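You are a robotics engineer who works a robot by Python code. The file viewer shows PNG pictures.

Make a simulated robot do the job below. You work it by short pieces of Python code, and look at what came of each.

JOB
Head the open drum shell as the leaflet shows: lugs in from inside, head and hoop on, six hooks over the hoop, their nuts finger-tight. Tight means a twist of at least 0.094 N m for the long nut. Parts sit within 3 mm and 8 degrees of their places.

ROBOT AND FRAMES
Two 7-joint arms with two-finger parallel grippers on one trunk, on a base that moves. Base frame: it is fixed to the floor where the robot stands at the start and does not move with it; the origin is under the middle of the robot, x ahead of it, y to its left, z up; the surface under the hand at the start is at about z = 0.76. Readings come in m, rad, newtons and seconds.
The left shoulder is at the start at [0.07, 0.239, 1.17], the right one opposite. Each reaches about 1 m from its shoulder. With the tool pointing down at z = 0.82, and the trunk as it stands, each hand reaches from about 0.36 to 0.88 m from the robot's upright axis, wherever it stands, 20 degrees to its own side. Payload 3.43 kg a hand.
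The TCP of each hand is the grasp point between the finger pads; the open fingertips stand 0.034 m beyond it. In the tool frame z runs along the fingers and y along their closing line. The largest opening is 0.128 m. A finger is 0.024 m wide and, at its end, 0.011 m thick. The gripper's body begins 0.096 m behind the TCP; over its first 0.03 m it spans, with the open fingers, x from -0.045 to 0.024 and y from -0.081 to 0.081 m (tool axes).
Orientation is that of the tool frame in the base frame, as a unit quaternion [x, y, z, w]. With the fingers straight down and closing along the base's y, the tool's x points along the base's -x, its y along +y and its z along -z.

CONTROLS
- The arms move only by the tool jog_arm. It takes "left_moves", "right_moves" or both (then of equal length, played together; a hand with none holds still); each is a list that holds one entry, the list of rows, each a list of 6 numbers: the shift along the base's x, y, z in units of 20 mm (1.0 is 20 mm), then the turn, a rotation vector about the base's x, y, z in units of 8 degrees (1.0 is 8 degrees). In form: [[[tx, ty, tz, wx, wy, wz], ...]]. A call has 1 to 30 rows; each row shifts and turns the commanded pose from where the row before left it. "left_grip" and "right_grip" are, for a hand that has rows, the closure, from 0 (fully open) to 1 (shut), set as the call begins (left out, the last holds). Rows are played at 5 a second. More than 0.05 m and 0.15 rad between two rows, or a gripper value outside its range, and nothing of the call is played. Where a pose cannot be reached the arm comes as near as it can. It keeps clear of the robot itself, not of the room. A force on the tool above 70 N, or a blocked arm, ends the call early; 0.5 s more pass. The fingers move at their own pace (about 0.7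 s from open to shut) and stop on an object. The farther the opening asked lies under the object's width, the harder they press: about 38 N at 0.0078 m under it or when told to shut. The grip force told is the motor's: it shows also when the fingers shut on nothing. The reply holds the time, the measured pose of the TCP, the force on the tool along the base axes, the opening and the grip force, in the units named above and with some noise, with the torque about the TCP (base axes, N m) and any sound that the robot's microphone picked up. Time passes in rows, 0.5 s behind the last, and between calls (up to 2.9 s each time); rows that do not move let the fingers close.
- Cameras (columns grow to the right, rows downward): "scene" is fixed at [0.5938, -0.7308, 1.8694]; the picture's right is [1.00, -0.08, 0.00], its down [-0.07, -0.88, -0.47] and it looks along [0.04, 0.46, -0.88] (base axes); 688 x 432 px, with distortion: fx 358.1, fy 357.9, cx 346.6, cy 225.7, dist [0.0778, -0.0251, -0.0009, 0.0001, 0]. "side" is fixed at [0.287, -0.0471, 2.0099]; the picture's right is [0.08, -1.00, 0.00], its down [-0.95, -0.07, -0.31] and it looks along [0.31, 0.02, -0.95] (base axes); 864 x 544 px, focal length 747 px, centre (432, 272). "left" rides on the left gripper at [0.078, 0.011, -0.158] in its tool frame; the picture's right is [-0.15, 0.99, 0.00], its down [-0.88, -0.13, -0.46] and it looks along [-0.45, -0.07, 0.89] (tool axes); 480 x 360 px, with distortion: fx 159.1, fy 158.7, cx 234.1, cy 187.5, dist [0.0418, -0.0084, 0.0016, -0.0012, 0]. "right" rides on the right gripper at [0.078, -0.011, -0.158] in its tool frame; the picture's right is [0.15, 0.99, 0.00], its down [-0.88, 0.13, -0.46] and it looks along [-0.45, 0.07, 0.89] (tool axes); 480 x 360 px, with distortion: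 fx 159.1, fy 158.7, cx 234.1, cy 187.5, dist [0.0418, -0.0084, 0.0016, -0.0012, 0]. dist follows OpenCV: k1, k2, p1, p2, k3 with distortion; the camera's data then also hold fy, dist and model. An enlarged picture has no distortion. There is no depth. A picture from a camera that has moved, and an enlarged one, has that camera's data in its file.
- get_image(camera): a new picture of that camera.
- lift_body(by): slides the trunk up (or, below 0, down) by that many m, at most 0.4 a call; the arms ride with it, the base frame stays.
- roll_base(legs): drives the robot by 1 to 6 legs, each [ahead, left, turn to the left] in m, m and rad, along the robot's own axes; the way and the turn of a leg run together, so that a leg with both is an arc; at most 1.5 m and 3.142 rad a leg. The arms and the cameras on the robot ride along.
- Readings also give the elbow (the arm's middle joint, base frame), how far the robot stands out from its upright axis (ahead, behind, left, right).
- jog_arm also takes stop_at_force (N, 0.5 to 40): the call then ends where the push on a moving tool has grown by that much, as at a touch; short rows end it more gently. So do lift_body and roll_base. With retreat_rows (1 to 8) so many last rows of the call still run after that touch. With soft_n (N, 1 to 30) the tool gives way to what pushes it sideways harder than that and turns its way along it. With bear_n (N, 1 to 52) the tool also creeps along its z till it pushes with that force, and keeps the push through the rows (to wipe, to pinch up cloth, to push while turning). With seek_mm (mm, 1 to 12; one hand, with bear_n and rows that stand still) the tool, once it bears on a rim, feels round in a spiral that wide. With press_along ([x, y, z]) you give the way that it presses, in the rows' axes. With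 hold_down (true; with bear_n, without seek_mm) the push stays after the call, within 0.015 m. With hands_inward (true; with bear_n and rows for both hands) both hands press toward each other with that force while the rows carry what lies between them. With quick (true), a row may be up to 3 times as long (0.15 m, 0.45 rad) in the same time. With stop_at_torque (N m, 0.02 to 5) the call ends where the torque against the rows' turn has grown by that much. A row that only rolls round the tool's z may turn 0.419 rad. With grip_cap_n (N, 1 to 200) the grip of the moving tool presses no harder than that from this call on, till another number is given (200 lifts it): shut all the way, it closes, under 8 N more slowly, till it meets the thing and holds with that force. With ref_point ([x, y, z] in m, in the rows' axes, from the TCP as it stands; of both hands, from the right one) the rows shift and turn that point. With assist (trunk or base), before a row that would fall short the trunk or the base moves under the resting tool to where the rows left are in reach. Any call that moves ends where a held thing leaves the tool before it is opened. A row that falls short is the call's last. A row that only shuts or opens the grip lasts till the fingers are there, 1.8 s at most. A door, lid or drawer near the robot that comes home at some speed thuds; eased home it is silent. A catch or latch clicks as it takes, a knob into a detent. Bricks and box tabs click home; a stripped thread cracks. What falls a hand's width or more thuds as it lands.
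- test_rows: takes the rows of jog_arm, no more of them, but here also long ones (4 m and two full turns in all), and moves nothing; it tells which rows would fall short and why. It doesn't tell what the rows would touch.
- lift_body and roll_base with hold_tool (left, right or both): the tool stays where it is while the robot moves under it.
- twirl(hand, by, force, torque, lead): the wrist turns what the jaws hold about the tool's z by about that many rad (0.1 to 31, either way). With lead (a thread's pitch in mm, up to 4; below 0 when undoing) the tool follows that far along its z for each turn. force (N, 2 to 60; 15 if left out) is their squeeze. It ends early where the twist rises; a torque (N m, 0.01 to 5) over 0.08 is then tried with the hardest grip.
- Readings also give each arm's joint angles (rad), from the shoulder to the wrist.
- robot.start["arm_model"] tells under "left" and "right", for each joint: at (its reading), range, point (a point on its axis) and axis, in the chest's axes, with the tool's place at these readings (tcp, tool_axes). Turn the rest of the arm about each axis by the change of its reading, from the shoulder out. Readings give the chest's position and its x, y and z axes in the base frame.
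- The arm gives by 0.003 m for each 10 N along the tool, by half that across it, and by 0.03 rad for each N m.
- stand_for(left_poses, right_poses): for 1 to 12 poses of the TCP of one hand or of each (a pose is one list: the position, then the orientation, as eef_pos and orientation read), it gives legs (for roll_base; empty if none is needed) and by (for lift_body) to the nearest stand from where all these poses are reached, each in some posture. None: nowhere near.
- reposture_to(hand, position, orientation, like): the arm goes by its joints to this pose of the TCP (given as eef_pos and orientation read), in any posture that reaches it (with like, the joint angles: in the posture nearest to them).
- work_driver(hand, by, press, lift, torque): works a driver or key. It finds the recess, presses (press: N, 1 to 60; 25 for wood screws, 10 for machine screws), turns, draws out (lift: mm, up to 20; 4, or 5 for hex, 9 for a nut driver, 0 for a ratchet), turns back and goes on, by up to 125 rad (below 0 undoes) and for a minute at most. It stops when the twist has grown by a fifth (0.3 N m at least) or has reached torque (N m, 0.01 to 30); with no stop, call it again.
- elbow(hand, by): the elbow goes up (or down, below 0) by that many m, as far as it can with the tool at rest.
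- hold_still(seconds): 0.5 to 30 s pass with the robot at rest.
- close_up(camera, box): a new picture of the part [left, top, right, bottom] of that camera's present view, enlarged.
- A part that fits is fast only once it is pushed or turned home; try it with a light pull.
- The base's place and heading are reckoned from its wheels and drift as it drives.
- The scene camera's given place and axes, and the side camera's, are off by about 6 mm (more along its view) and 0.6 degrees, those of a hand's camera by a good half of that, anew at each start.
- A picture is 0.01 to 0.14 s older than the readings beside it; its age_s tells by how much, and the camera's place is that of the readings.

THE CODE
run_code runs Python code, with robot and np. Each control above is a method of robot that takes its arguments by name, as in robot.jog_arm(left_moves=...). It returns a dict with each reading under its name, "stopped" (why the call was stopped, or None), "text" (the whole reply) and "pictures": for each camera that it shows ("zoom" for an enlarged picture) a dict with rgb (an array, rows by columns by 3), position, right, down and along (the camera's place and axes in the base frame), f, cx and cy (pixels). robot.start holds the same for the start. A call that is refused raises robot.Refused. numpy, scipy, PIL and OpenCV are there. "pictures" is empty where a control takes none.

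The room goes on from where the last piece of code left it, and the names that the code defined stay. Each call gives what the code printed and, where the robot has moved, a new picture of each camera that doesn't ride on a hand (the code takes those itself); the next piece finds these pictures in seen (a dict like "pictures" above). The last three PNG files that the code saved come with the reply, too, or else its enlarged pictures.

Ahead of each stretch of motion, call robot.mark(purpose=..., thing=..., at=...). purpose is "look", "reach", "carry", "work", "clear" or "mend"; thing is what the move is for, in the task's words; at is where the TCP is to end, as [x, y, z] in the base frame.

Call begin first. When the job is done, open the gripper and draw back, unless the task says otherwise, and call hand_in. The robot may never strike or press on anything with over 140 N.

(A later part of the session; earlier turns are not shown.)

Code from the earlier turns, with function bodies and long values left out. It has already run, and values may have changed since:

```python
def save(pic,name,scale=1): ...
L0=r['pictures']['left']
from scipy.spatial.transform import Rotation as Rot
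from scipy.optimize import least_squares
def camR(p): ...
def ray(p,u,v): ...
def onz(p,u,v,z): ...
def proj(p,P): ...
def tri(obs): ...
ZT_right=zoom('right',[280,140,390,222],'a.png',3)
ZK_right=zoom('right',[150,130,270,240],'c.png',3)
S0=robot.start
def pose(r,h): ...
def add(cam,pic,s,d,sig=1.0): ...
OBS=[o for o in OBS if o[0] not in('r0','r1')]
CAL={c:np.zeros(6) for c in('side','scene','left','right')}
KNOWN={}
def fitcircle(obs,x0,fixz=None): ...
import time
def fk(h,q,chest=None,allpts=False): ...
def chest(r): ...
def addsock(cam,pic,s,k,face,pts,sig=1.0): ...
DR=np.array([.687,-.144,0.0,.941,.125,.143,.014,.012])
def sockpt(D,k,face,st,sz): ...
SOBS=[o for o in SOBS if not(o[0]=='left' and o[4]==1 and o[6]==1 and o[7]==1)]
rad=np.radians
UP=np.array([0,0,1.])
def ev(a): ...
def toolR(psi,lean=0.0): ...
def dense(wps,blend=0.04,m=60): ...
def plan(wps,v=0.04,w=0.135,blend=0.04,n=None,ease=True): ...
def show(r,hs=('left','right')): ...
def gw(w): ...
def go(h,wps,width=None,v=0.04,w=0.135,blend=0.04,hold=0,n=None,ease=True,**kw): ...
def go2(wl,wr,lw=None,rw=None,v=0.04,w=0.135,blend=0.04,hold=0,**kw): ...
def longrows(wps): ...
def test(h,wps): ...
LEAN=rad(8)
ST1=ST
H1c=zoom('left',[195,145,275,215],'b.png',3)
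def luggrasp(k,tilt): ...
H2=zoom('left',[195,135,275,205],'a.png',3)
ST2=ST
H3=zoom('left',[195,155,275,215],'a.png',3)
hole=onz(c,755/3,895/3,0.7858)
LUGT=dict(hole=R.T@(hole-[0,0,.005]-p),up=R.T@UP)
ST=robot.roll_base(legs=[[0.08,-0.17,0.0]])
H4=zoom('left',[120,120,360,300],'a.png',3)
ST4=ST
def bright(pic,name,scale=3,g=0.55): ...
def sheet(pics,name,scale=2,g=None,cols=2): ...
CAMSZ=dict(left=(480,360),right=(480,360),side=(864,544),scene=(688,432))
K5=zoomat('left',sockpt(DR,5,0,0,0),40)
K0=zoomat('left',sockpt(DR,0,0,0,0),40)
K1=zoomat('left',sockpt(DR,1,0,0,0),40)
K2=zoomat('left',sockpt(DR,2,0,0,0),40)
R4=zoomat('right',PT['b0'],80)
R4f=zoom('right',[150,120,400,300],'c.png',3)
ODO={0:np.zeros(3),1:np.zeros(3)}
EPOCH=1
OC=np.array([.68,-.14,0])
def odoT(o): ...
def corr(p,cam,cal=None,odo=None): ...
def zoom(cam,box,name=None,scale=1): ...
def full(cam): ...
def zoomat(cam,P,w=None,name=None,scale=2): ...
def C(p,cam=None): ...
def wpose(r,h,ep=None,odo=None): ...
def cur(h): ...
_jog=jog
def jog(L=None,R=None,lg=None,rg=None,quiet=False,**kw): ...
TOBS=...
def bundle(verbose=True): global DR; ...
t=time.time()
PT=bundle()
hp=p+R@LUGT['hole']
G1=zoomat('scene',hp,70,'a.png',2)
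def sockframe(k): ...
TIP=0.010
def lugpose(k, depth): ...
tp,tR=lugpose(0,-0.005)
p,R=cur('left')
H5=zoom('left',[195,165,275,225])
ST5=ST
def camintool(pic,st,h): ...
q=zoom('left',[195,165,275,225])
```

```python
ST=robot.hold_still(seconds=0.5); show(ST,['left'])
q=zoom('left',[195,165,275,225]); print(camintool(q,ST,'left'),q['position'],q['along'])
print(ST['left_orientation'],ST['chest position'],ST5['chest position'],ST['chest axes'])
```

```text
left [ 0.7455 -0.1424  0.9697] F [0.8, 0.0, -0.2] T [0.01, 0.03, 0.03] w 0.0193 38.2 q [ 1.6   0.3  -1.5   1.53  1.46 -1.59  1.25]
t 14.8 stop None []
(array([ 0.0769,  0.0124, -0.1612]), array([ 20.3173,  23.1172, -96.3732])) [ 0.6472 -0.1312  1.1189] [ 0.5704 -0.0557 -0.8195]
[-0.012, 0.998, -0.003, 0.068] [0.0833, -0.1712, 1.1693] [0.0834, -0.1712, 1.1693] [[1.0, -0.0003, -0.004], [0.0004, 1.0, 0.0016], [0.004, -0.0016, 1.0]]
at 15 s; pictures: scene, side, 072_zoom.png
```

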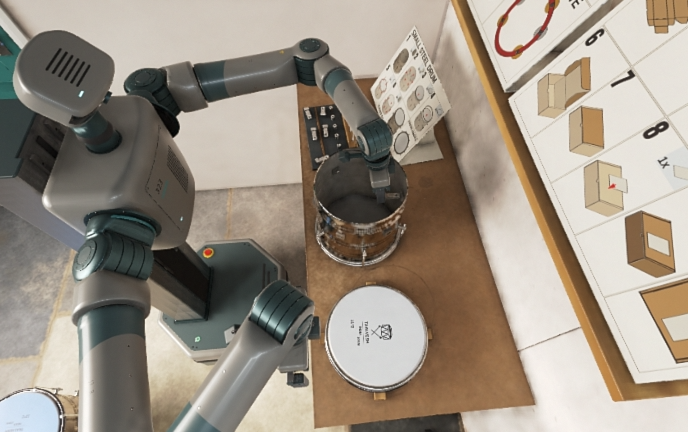

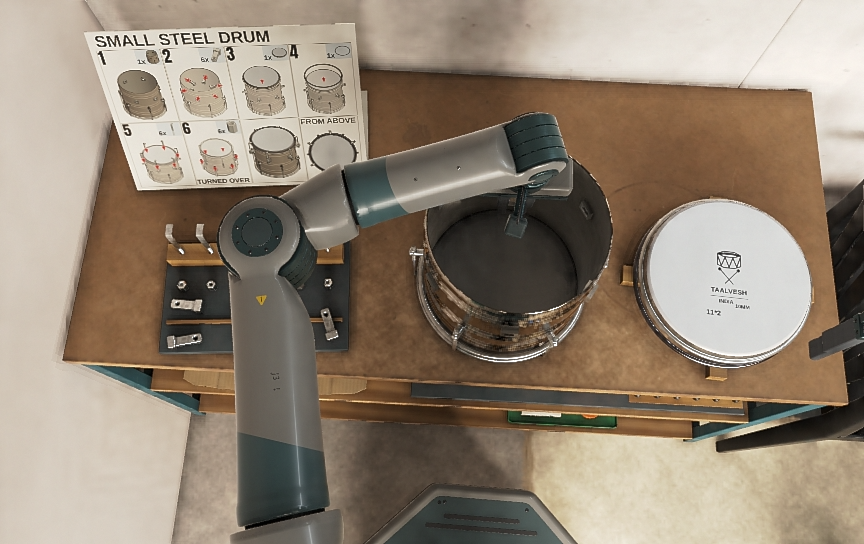

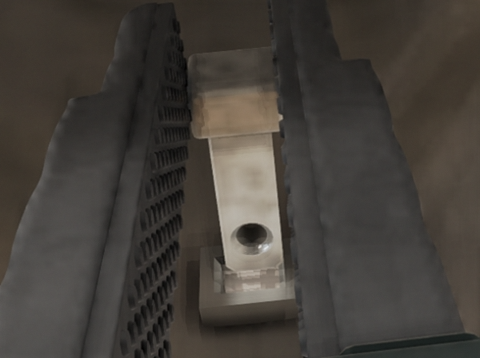

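```python
K5b=zoomat('left',sockpt(DR,5,0,0,0),40);K0b=zoomat('left',sockpt(DR,0,0,0,0),40);K1b=zoomat('left',sockpt(DR,1,0,0,0),40);K2b=zoomat('left',sockpt(DR,2,0,0,0),60)
print(sheet([K5b,K0b,K1b,K2b],'a.png',1.6,0.6))
for p,k in((K5b,5),(K0b,0),(K1b,1),(K2b,2)): print(k,p['f'],(proj(C(p,'left'),[sockpt(DR,k,0,a,b) for a,b in((1,1),(-1,1),(-1,-1),(1,-1))])*1.6).round().tolist())
p,R=cur('left'); hp=p+R@LUGT['hole']
G2=zoomat('scene',hp,50); bright(G2,'b.png',2,0.7); print(proj(C(G2),[hp+[0,0,.005]]+[sockpt(DR,0,0,a,b) for a,b in((1,1),(-1,1),(-1,-1),(1,-1))])*2)
```

```text
(800, 600)
5 1911.4 [[472.0, 496.0], [139.0, 249.0], [292.0, 83.0], [591.0, 318.0]]
0 1901.0 [[552.0, 366.0], [224.0, 402.0], [228.0, 213.0], [532.0, 179.0]]
1 1906.2 [[607.0, 188.0], [334.0, 528.0], [198.0, 372.0], [438.0, 52.0]]
2 1316.3 [[435.0, -220.0], [554.0, 309.0], [339.0, 389.0], [217.0, -59.0]]
[[694.1462 407.4488]
 [814.4558 275.3115]
 [850.8687 465.0769]
 [823.3509 570.7089]
 [787.8514 383.0553]]
at 15 s; pictures: a.png, b.png
```

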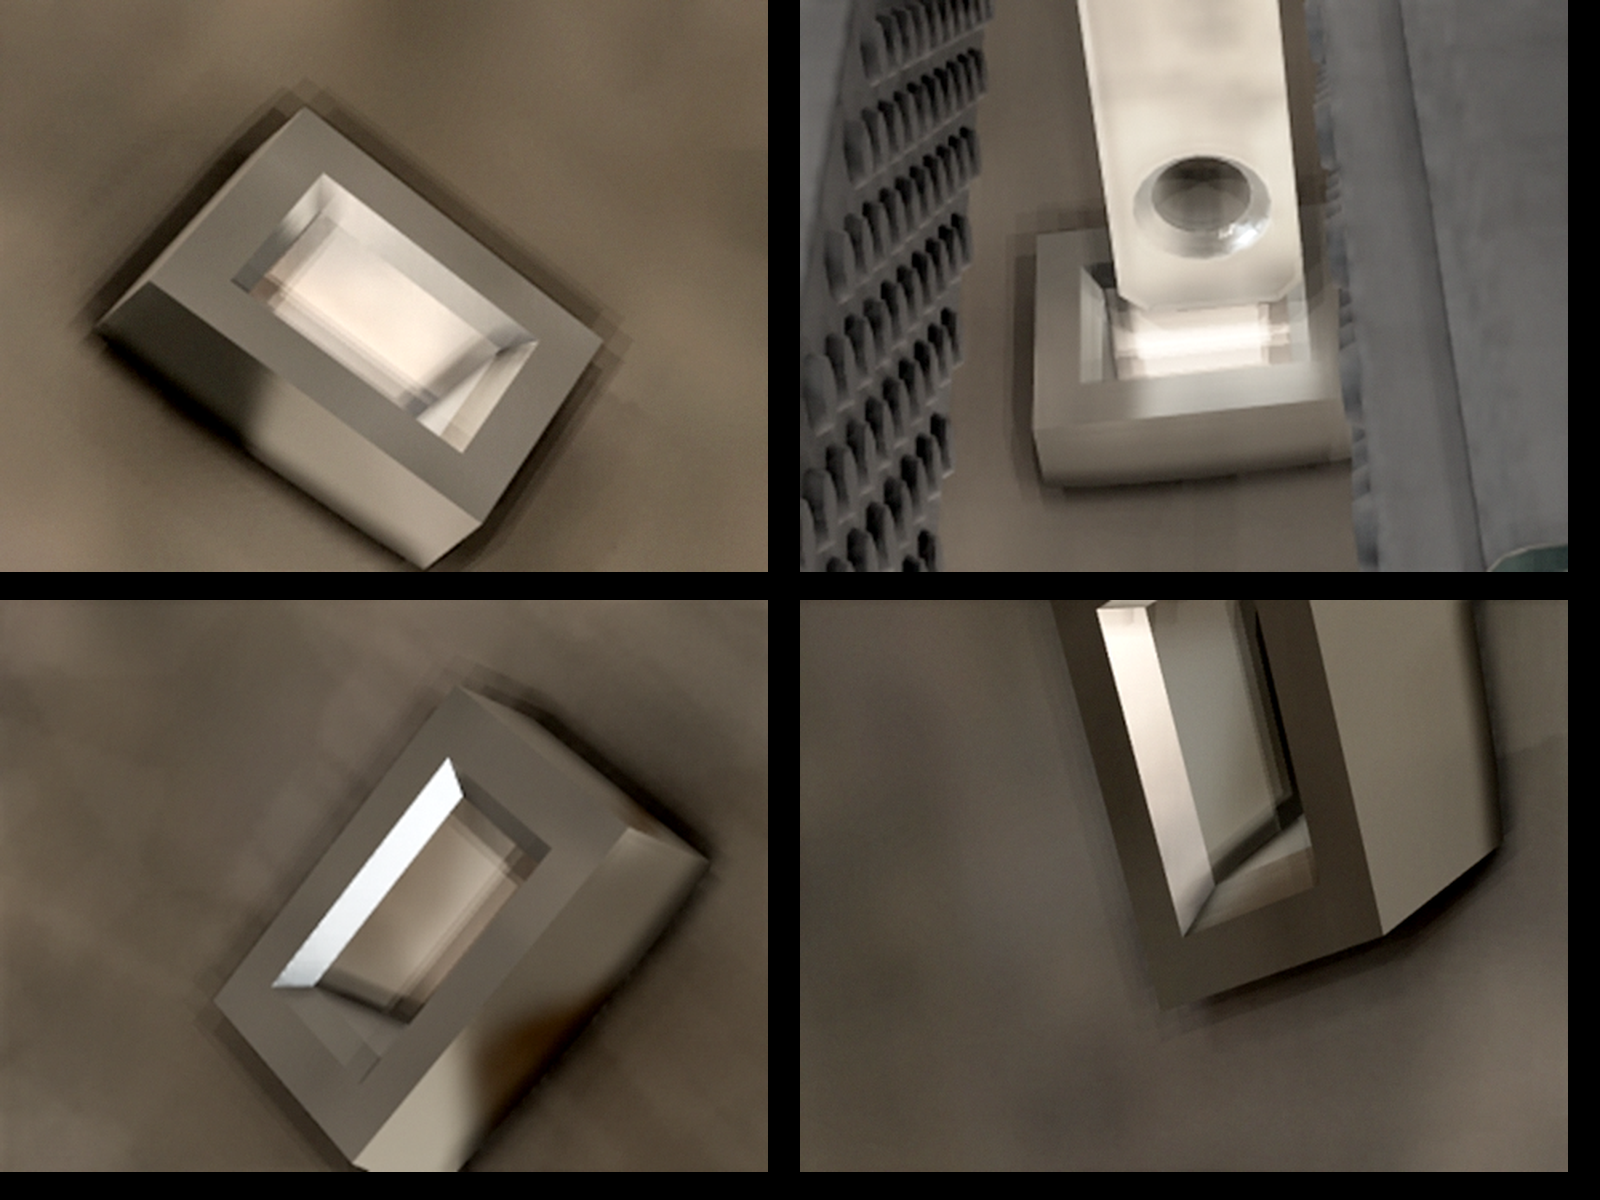

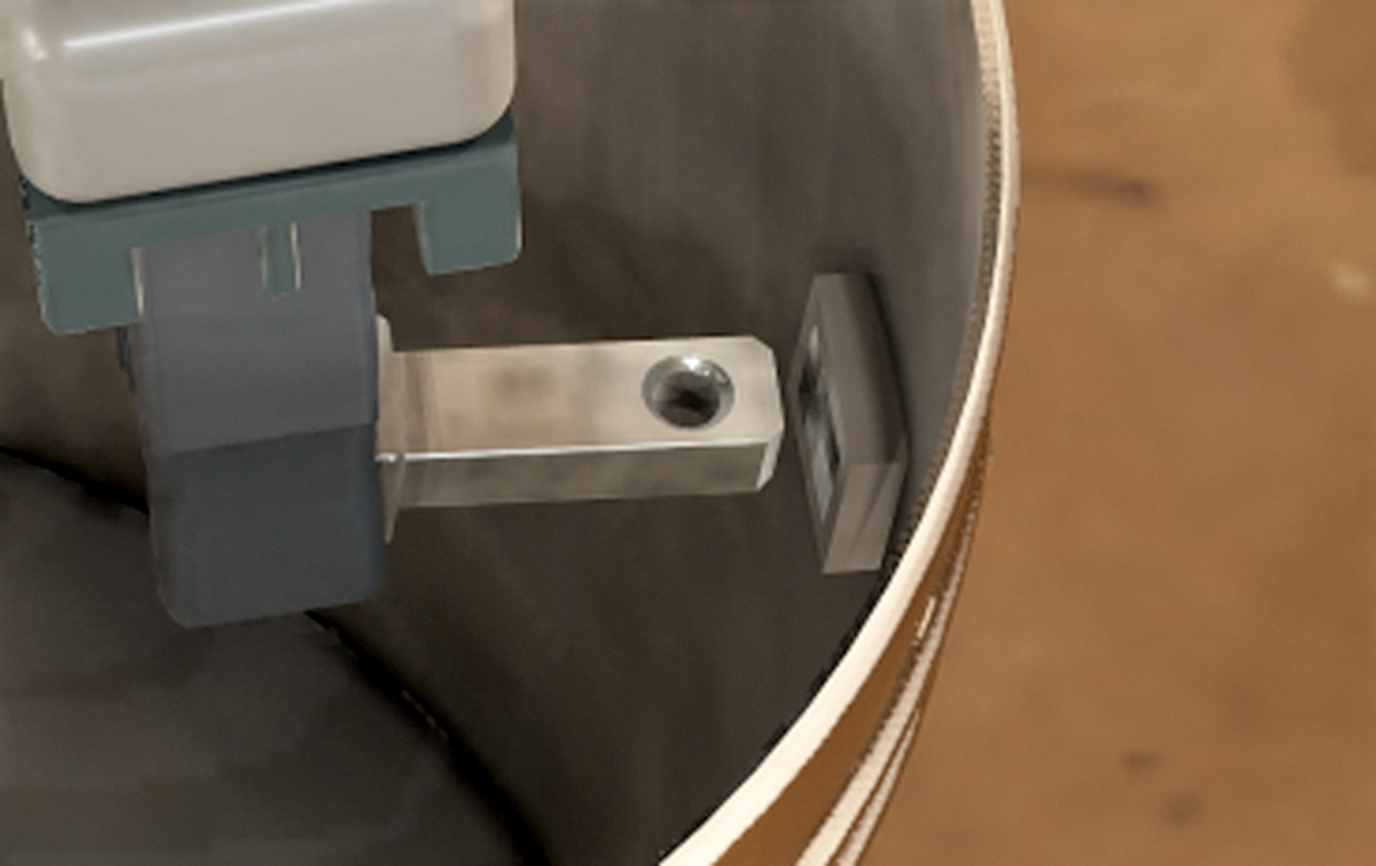

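```python
def shifted(p,x):
    q=dict(p); A=Rot.from_rotvec(x[3:]).as_matrix(); q['right'],q['down'],q['along']=camR(p)@A.T; q['position']=np.array(p['position'])+x[:3]; return q
def resect(items,rotsig=rad(0.3)):
    # items: (corrected pic,u,v,P)
    def res(x): return np.r_[np.concatenate([proj(shifted(p,x),P)[0]-[u,v] for p,u,v,P in items])/1.5,x[3:]/rotsig]
    s=least_squares(res,np.zeros(6),x_scale=1e-3); return s.x,np.sqrt((s.fun[:-3]**2).mean())*1.5
def its(pic,s,k,pts,face=0): 
    c=C(pic); return [(c,u/s,v/s,sockpt(DR,k,face,*ab)) for ab,(u,v) in pts.items()]
items=its(K5b,1.6,5,{(1,1):(483,521),(-1,1):(149,282),(-1,-1):(305,107),(1,-1):(604,343)})+its(K0b,1.6,0,{(-1,1):(233,430),(-1,-1):(237,235)})+its(K1b,1.6,1,{(1,1):(628,228),(-1,1):(352,561),(-1,-1):(213,402),(1,-1):(458,85)})+its(K2b,1.6,2,{(-1,1):(583,335),(-1,-1):(362,410)})
x,e=resect(items); print(x[:3]*1000,np.degrees(x[3:]),e)
c=shifted(C(K0b),x)
P,e=tri([(c,402/1.6,205/1.6),(C(G2),688/2,392/2)]); p,R=cur('left')
print('hole true',P,e,'by TCP',p+R@(LUGT['hole']+.005*LUGT['up']),'socket',sockframe(0))
print('dist cam-hole now',np.linalg.norm(P-c['position']),'at grip',np.linalg.norm(hole-C(H3,'left')['position']))
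o,d=ray(c,402/1.6,205/1.6); print(o+d*np.linalg.norm(hole-C(H3,'left')['position']))
```

```text
[-2.2865  0.2904 -1.9721] [-0.259  -0.2357 -0.023 ] 0.9326649591800912
hole true [ 0.7966 -0.1405  0.9456] [0.0, 0.0] by TCP [ 0.7973 -0.1416  0.9442] socket (array([ 0.8115, -0.1427,  0.9409]), np.float64(0.00945171088216983))
dist cam-hole now 0.22698928931807927 at grip 0.22680788307526933
[ 0.7965 -0.1405  0.9457]
at 15 s; pictures: none, as the robot has not moved
```

```python
for a,b in(((280,0),(317,290)),((478,0),(502,270))):
    A=onz(c,a[0]/1.6,a[1]/1.6,.9456);B=onz(c,b[0]/1.6,b[1]/1.6,.9456); print(A,B,np.degrees(np.arctan2(*(B-A)[1::-1])))
print('tool yaw',np.degrees(np.arctan2(-R[1,0],-R[0,0])))
s,a=sockframe(0); e=ev(a)
d=(s-0.015*e+[0,0,.005])-P
robot.mark(purpose='work',thing='first lug',at=(p+d+e*.046).tolist())
Rn=toolR(a,LEAN)
dd=(R-Rn)@LUGT['hole']
rows=np.r_[plan([(p,R),(p+d+dd+e*.001,Rn)],n=1),np.zeros((1,6)),np.tile(np.r_[e*.003/.02,0,0,0],(5,1))]
jog(L=rows,stop_at_force=5)
print(cur('left')[0]-(p+d+dd))
H6=zoom('left',[195,165,275,225]); G3=zoomat('scene',hp,50); sheet([H6,G3],'a.png',1.5,0.7)
```

```text
[ 0.7764 -0.1469  0.9456] [ 0.8042 -0.1478  0.9456] -1.879061401072777
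[ 0.7783 -0.1331  0.9456] [ 0.804  -0.1338  0.9456] -1.5001857504642575
tool yaw 1.4229893428355262
left [ 0.7591 -0.1453  0.9716] F [-0.7, 1.0, -2.9] T [0.03, 0.12, 0.09] w 0.0189 38.1 q [ 1.6   0.28 -1.51  1.47  1.45 -1.6   1.21]
t 16.9 stop None ["left joints allow a turn about the tool's z of: [4.189, -1.745]"]
[ 0.0138 -0.0011  0.0017]
at 17 s; pictures: scene, side
```

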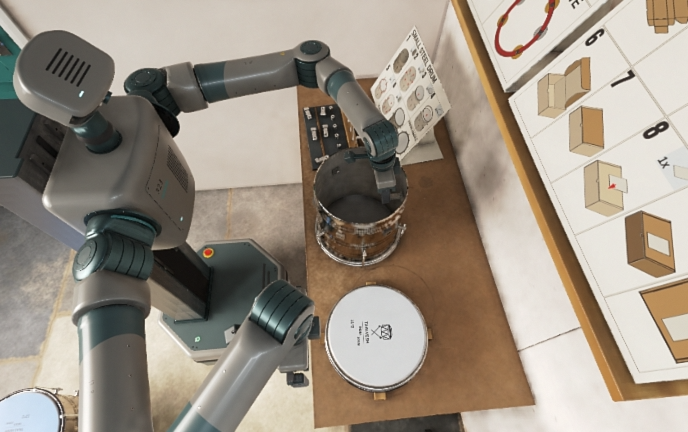

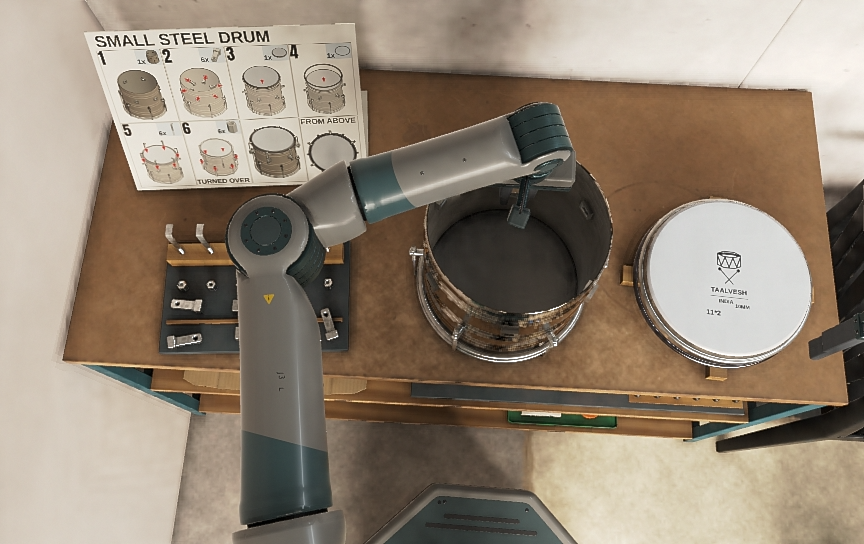

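```python
bright(H6,'a.png',2.5,0.7); bright(G3,'b.png',2,0.7)
```

```text
at 17 s; pictures: a.png, b.png
```

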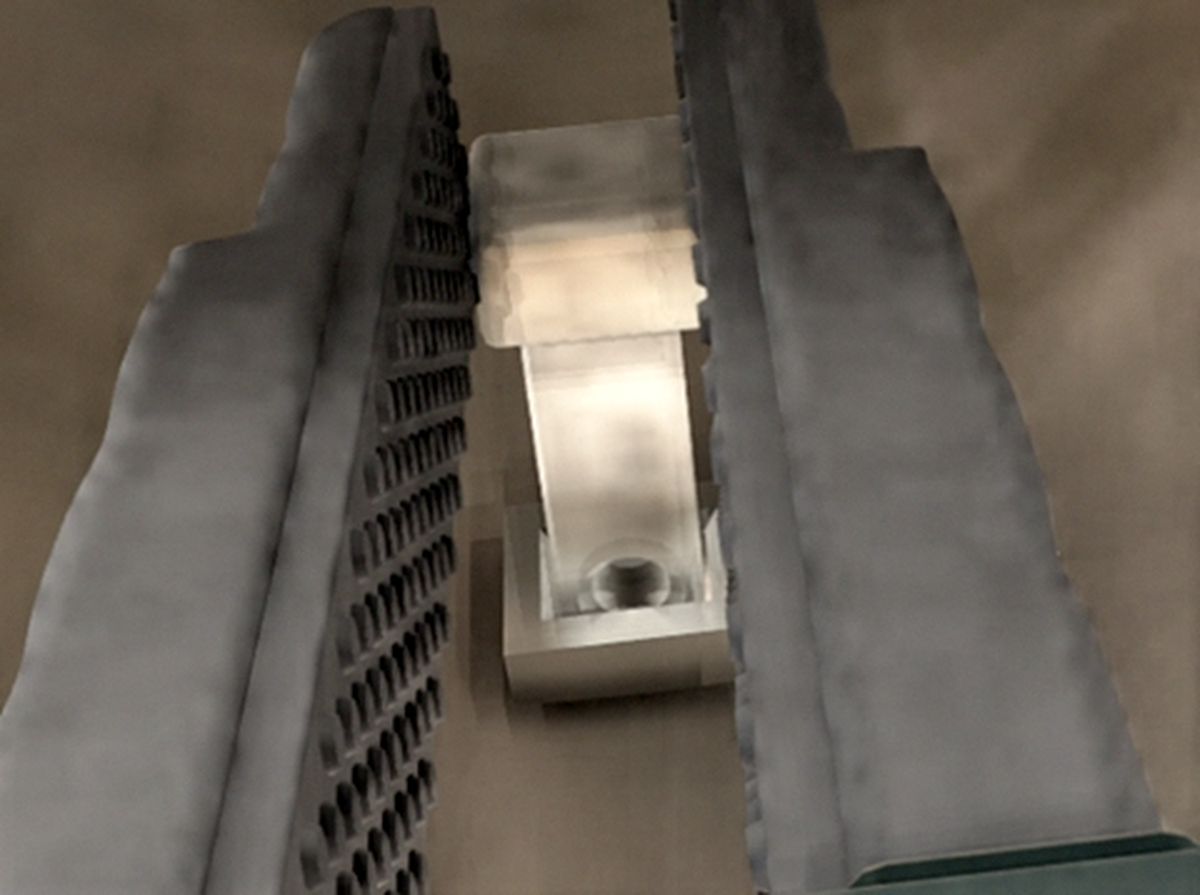

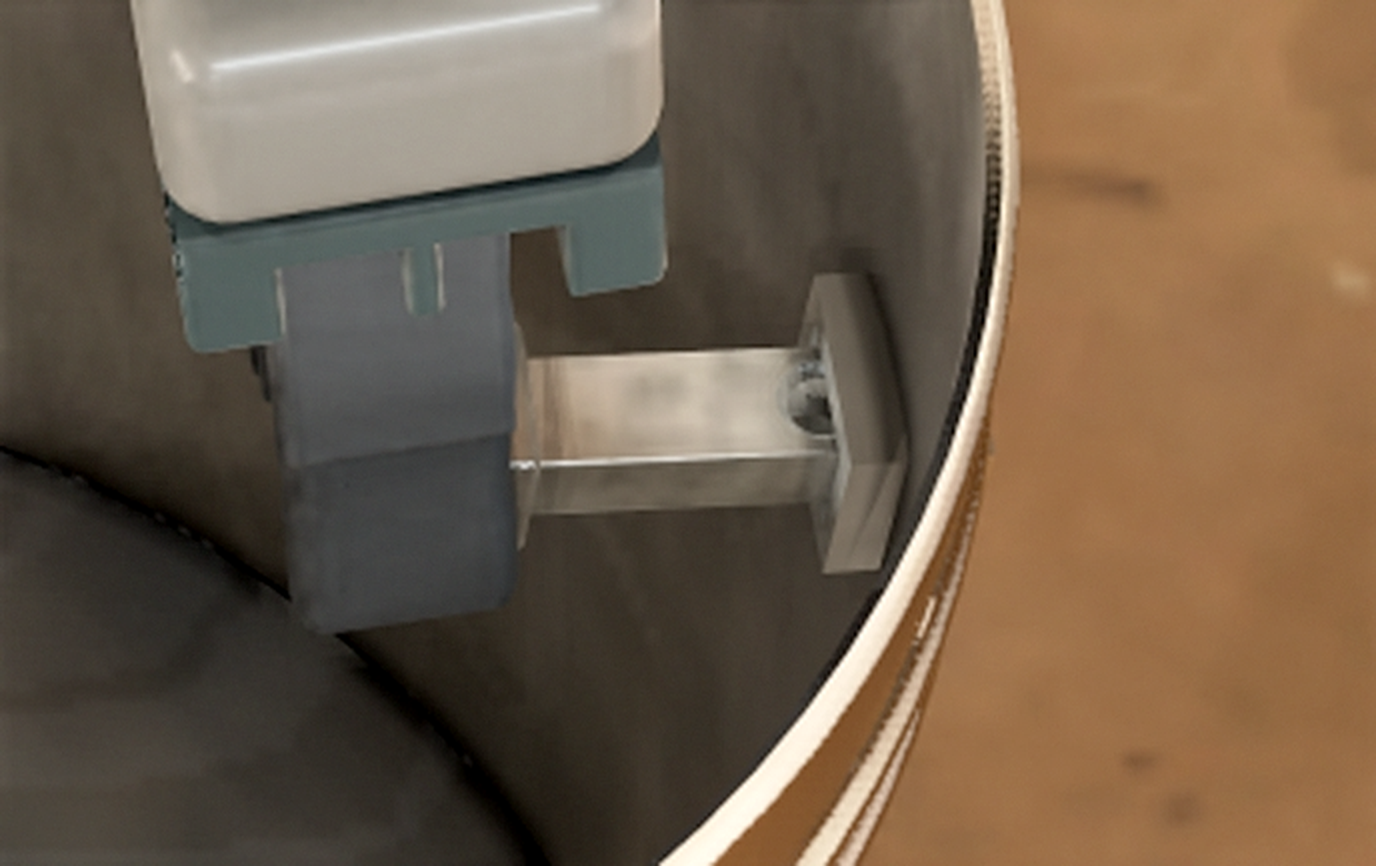

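```python
p,R=cur('left'); Rn=Rot.from_rotvec([0,0,rad(1.0)]).as_matrix()@R
p0=p.copy()
rows=np.r_[plan([(p,R),(p+e*.004+[0,0,-.0012],Rn)],n=1),np.tile(np.r_[e*.004/.02,0,0,0],(6,1)),np.tile(np.r_[e*.002/.02,0,0,0],(4,1))]
jog(L=rows,stop_at_force=7)
print(cur('left')[0]-p0)
H6=zoom('left',[195,155,275,215]); G3=zoomat('scene',hp+[.02,0,0],50); bright(H6,'a.png',2.5,0.7); bright(G3,'b.png',2,0.7)
```

```text
left [ 0.7918 -0.1456  0.9713] F [-0.7, -1.4, 1.0] T [0.0, -0.01, -0.01] w 0.0189 38.0 q [ 1.59  0.23 -1.5   1.32  1.44 -1.59  1.12]
t 19.9 stop stopped in row 11 (left hand): the force on the tool changed by as much as was asked; the commanded pose now lies on the row's line, as far along as the tool got ["left joints allow a turn about the tool's z of: [4.014, -1.92]", "stopped in row 11 (left hand): the force on the tool changed by as much as was asked; the commanded pose now lies on the row's line, as far along as the tool got"]
[ 0.0327 -0.0003 -0.0003]
at 20 s; pictures: scene, side, a.png, b.png
```

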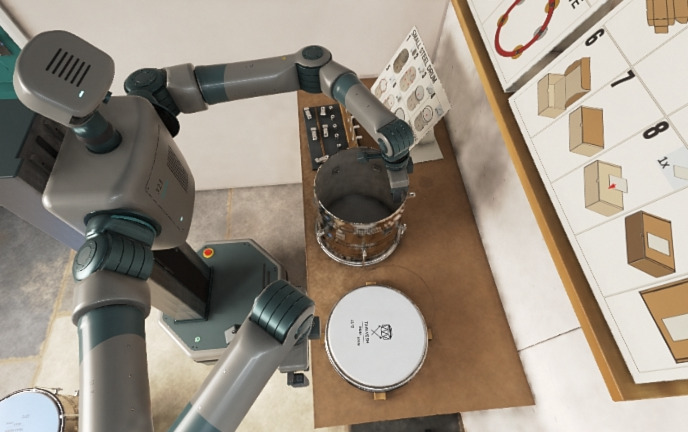

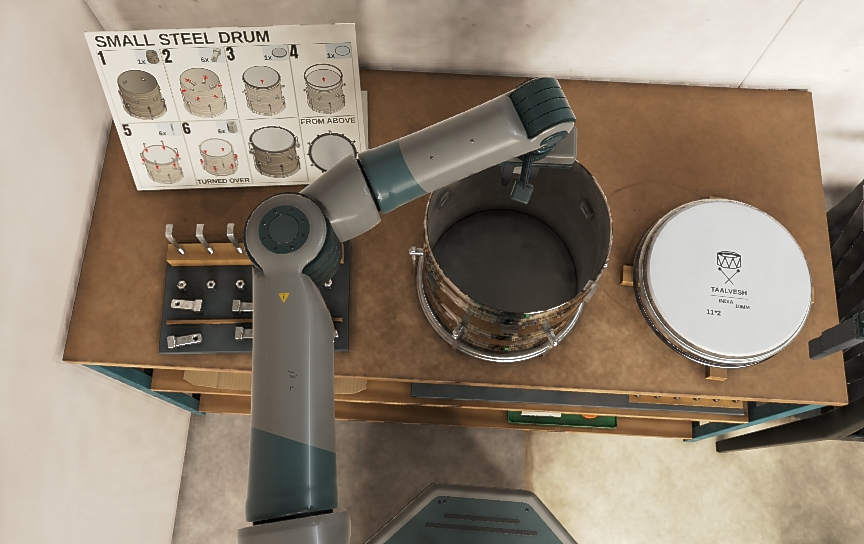

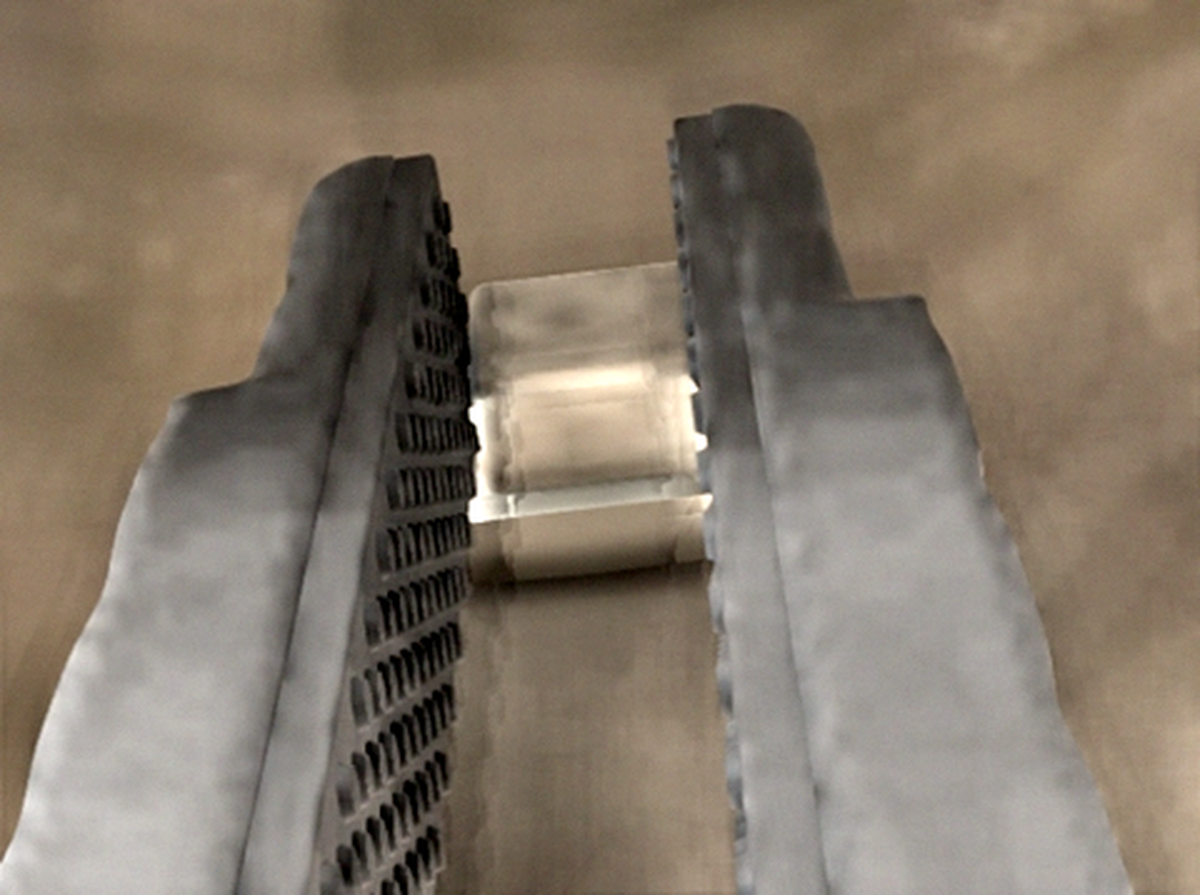

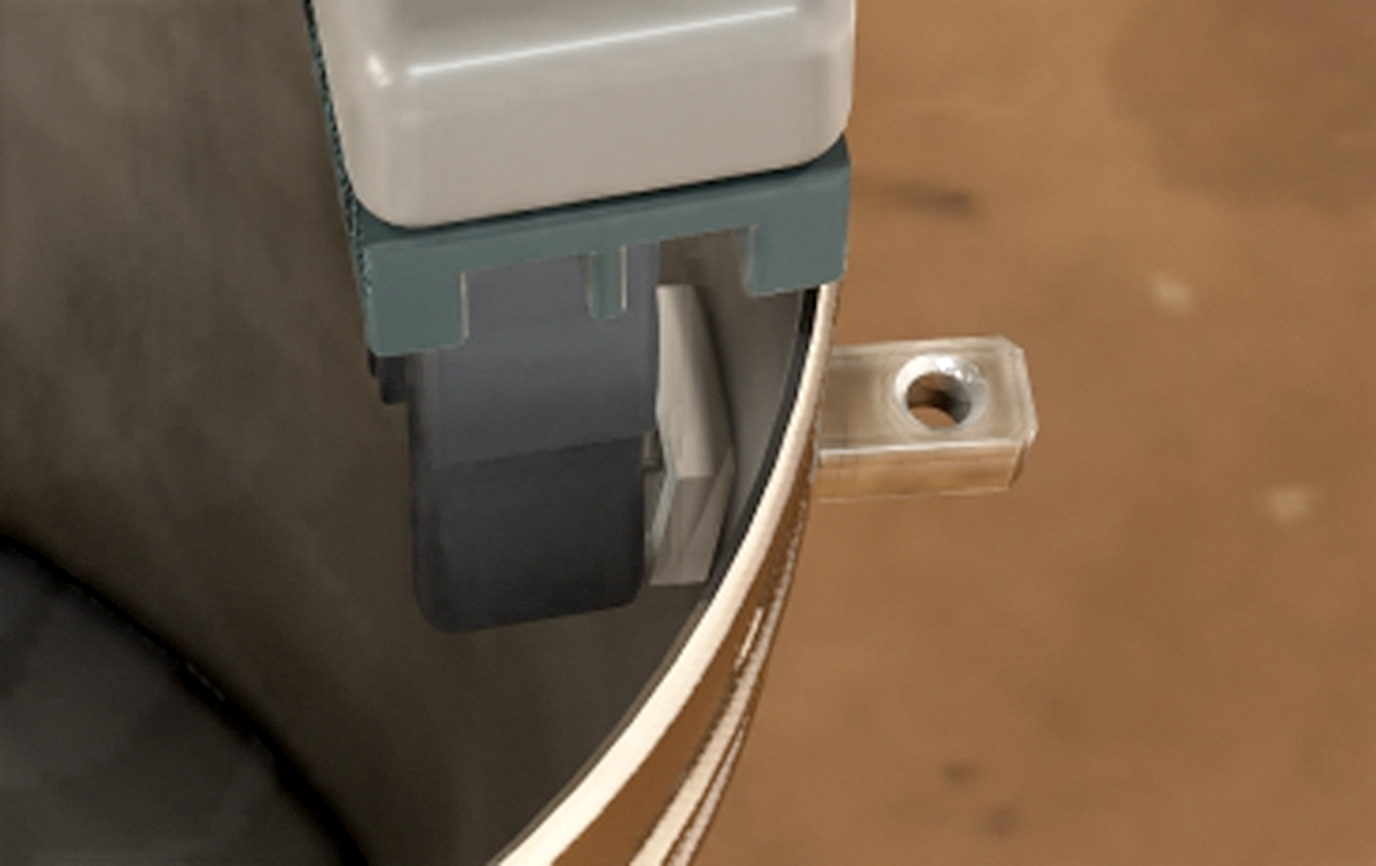

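```python
p0=cur('left')[0]
jog(L=np.r_[np.tile(np.r_[-e*.0007/.02,0,0,0],(3,1)),np.zeros((2,6))],stop_at_force=3)
print(cur('left')[0]-p0,ST.get('left_mean force'))
G4=zoomat('scene',hp+[.02,0,0],50); bright(G4,'b.png',2,0.7)
```

```text
left [ 0.7913 -0.1453  0.9717] F [0.0, 0.0, -0.4] T [-0.02, 0.01, -0.04] w 0.0189 38.4 q [ 1.59  0.24 -1.5   1.34  1.44 -1.59  1.13]
t 21.0 stop None ["left joints allow a turn about the tool's z of: [4.014, -1.92]"]
[-0.0005  0.0003  0.0004] [0.49, -0.36, -0.09]
at 21 s; pictures: scene, side, b.png
```

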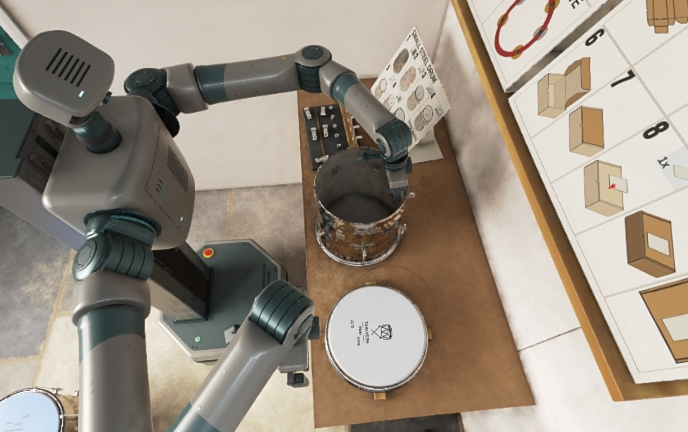

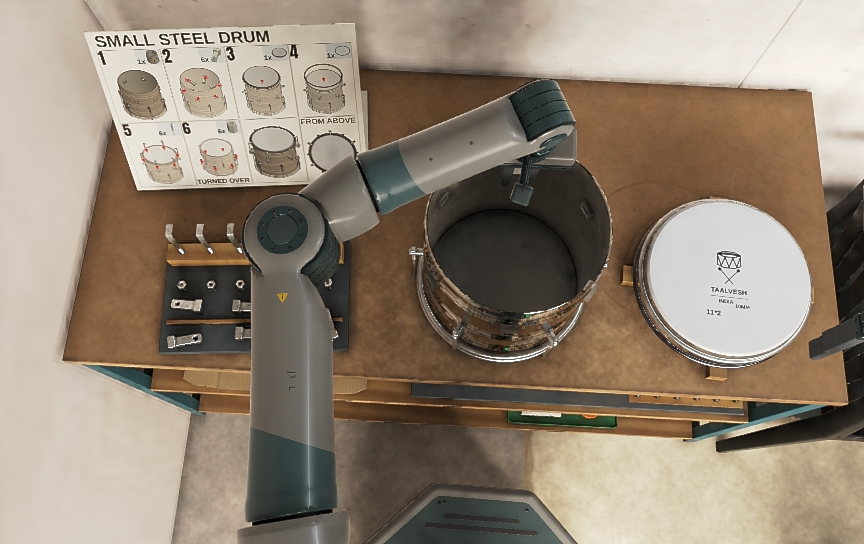

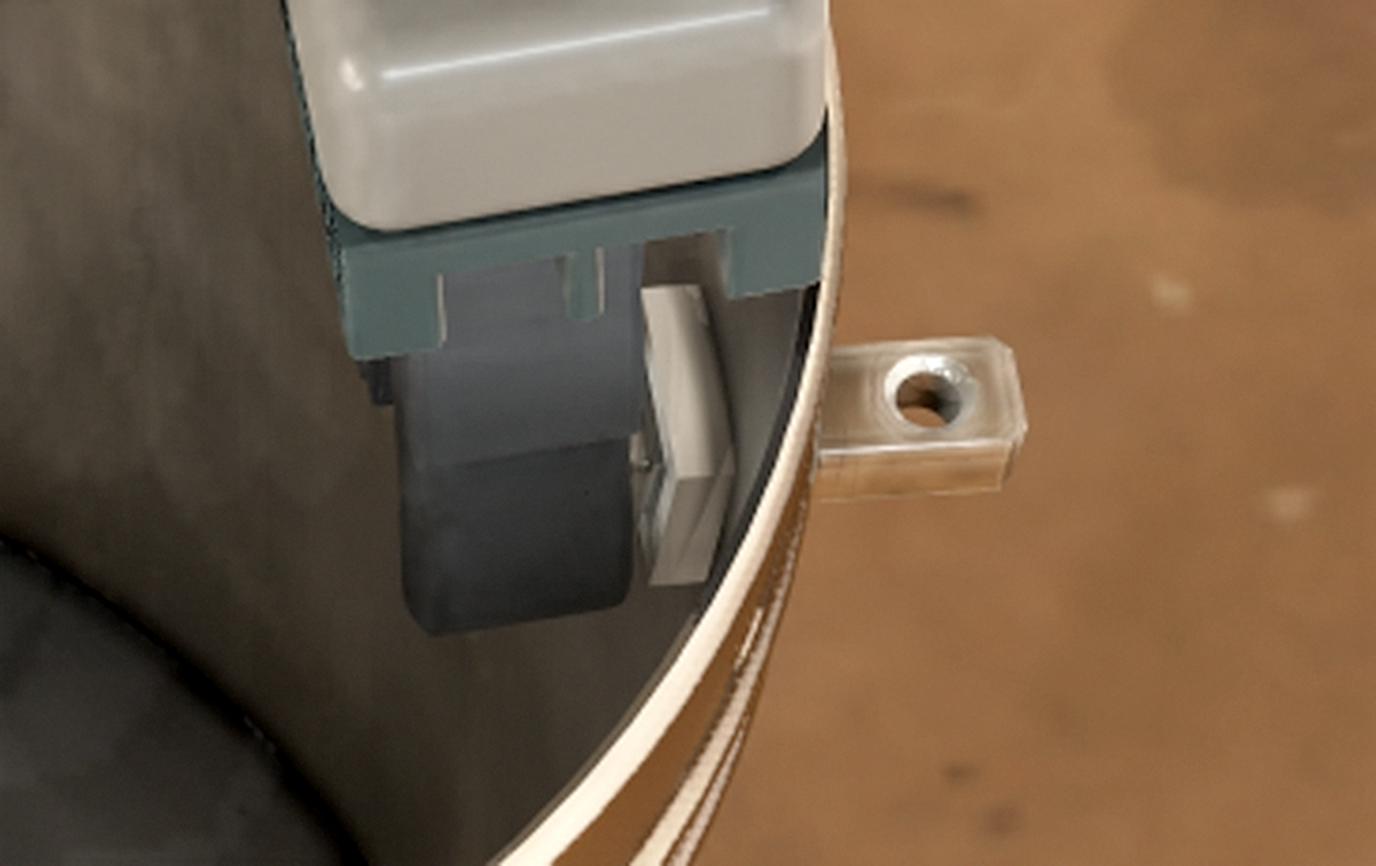

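```python
print(onz(C(G3),941/2,393/2,.9459),onz(C(G4),931/2,393/2,.9459),onz(C(G2),688/2,392/2,.9459))
print(onz(C(G3),679/2,476/2,.9517),onz(C(G2),850/2,464/2,.9517),sockpt(DR,0,0,-1,1))
jog(L=np.tile(np.r_[e*.0008/.02,0,0,0],(6,1)),stop_at_force=3)
G5=zoomat('scene',hp+[.02,0,0],50)
jog(L=np.zeros((1,6)),lg=gw(0.032))
G6=zoomat('scene',hp+[.02,0,0],50); sheet([G5,G6],'a.png',1.2,0.7)
H7=zoom('left',[195,155,275,215]); bright(H7,'b.png',2.5,0.7)
```

```text
[ 0.8444 -0.1428  0.9459] [ 0.8433 -0.1427  0.9459] [ 0.7966 -0.1407  0.9459]
[ 0.8125 -0.1551  0.9517] [ 0.8116 -0.1551  0.9517] [ 0.8117 -0.1552  0.9517]
left [ 0.7932 -0.1461  0.9711] F [-0.3, -0.8, 0.3] T [-0.07, 0.03, -0.05] w 0.0189 38.1 q [ 1.59  0.23 -1.5   1.33  1.44 -1.59  1.12]
t 22.8 stop stopped in row 6 (left hand): the force on the tool changed by as much as was asked; the commanded pose now lies on the row's line, as far along as the tool got ["left joints allow a turn about the tool's z of: [4.014, -1.92]", "stopped in row 6 (left hand): the force on the tool changed by as much as was asked; the commanded pose now lies on the row's line, as far along as the tool got"]
left [ 0.7932 -0.1444  0.9707] F [-0.5, 0.4, -0.4] T [0.01, 0.0, -0.01] w 0.0316 0.0 q [ 1.59  0.23 -1.5   1.33  1.44 -1.59  1.12]
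t 23.5 stop None ["left joints allow a turn about the tool's z of: [4.014, -1.92]"]
at 24 s; pictures: scene, side, a.png, b.png
```

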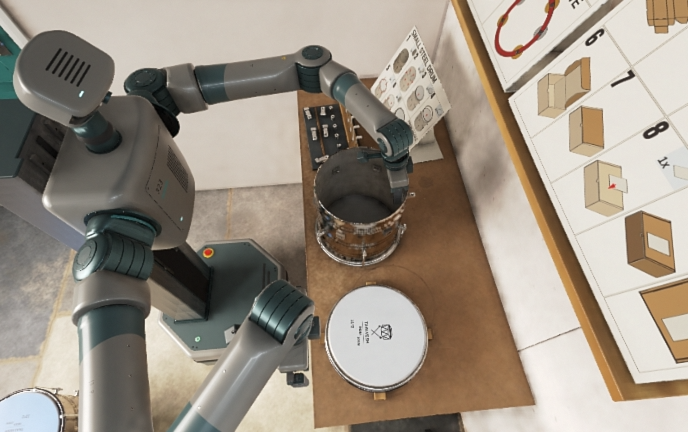

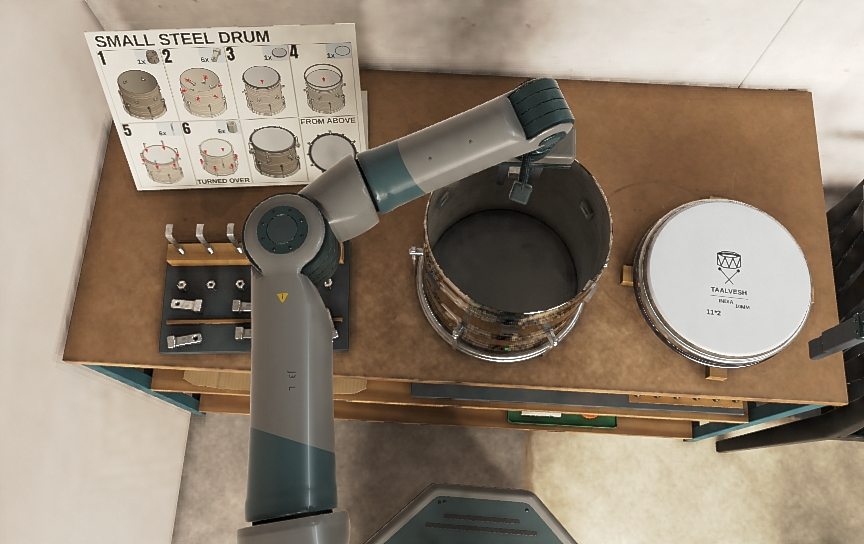

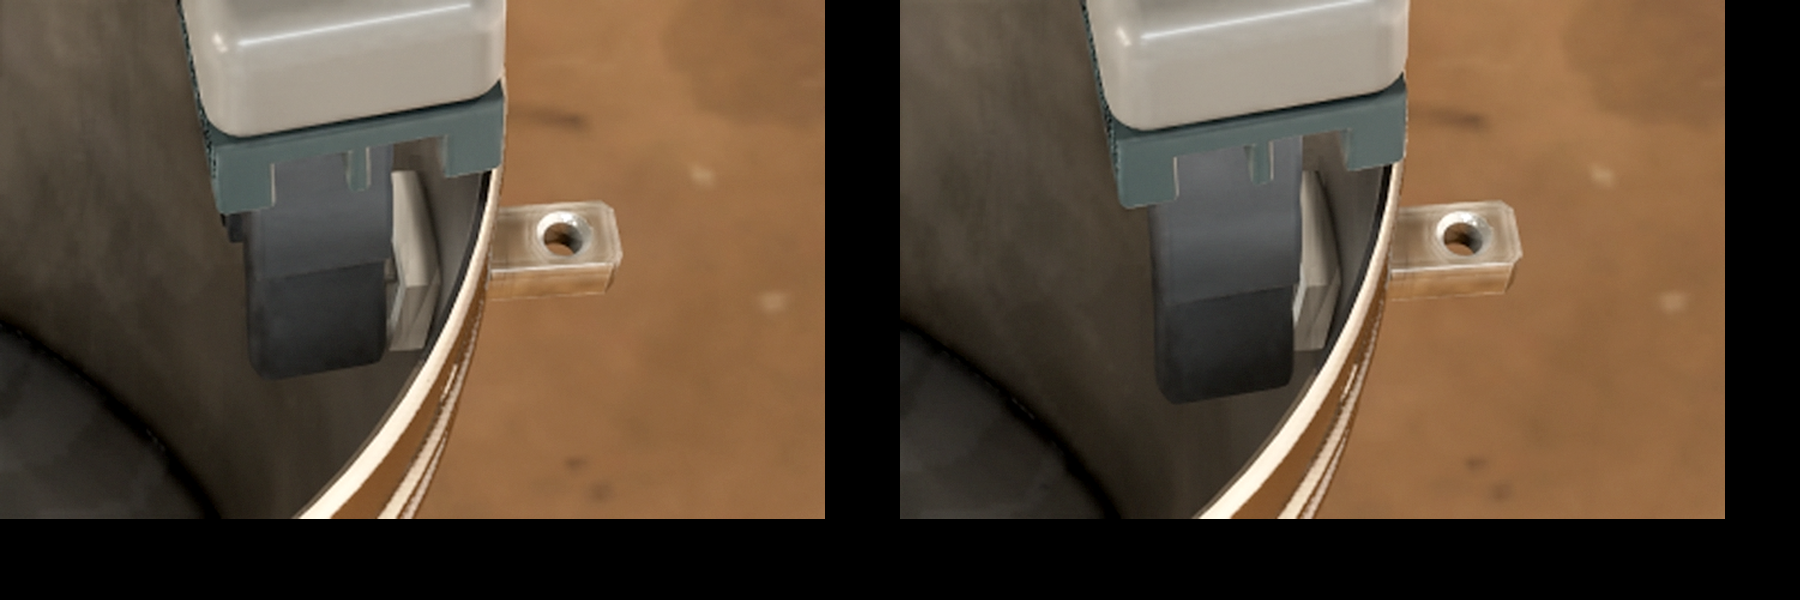

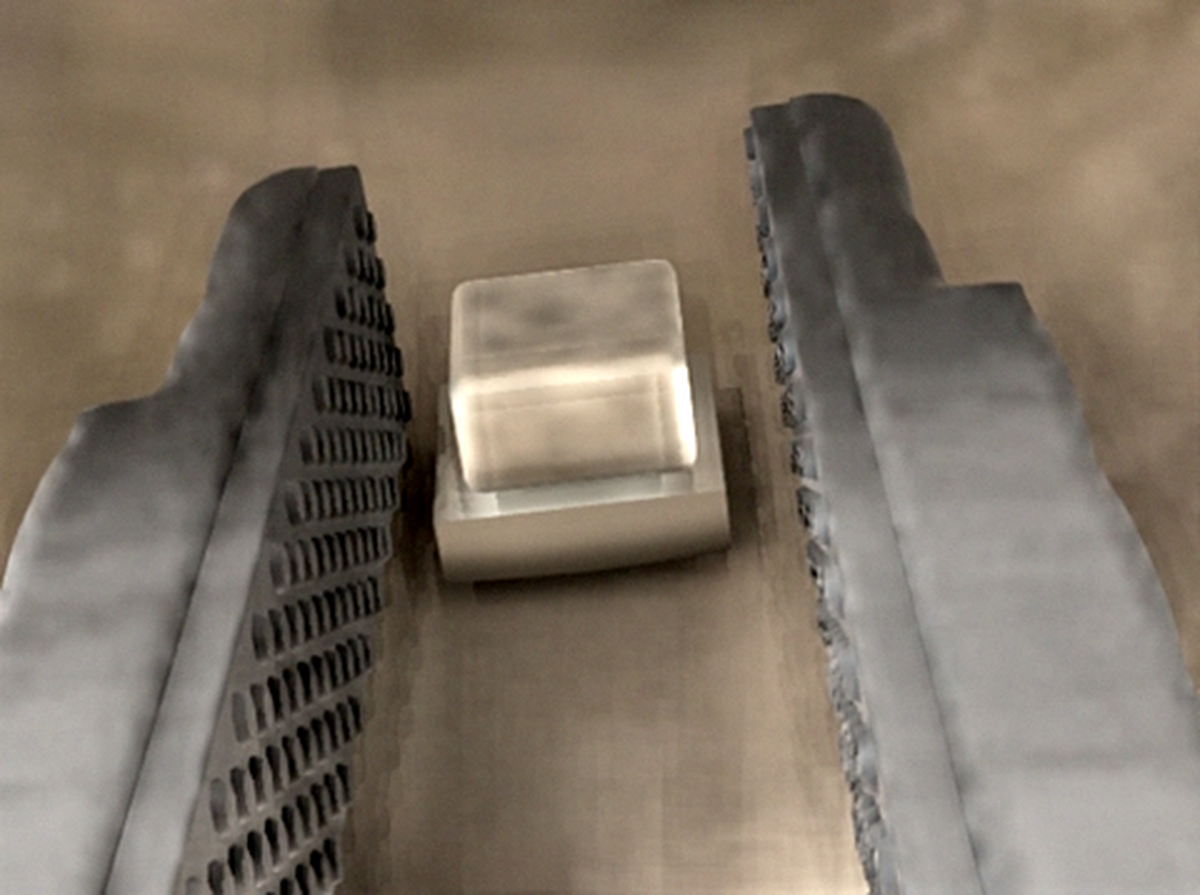

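```python
DR[0]+=0.0009; DR[1]+=0.0001
def leave_to_lug(k,tilt,name,width=0.032,via=None):
    p,R=cur('left'); gp,gR=luggrasp(k,tilt)
    inw=np.array([DR[0],DR[1],0])-[p[0],p[1],0]; inw/=np.linalg.norm(inw)
    robot.mark(purpose='reach',thing=name,at=gp.tolist())
    mid=np.array([gp[0]+.02,max(gp[1]-.05,.10),1.07])
    top=p+inw*.035; top[2]=1.095
    wps=[(p+inw*.015+[0,0,.02],R,.015),(top,R,.04),(mid,gR,.08),(gp+[0,0,.05],gR,.02),(gp+[0,0,.012],gR)]
    go('left',wps,width=width)
    go('left',[(gp,gR)],v=0.005,stop_at_force=5,quiet=True)
    p,R=cur('left'); print('err',p-gp,np.degrees(Rot.from_matrix(R@gR.T).as_rotvec()),ST['stopped'])
    h=zoom('left',[195,155,275,215],'a.png',2); print(proj(C(h),[PT[k],PT[k+'h']])*2)
    return h
Hh=leave_to_lug('F',0,'second lug')
```

```text
left [0.544  0.1328 0.8236] F [-0.3, 0.8, 0.6] T [0.02, -0.02, 0.02] w 0.0316 0.2 q [ 1.34  1.05 -1.65  2.3   1.16 -1.46  1.67]
t 27.8 stop None ["left joints allow a turn about the tool's z of: [4.887, -1.396]"]
err [ 0.0011 -0.0008 -0.0005] [-0.252  -0.2378  0.0317] None
[[507.3794 574.4055]
 [459.561  317.356 ]]
at 29 s; pictures: scene, side, a.png
```

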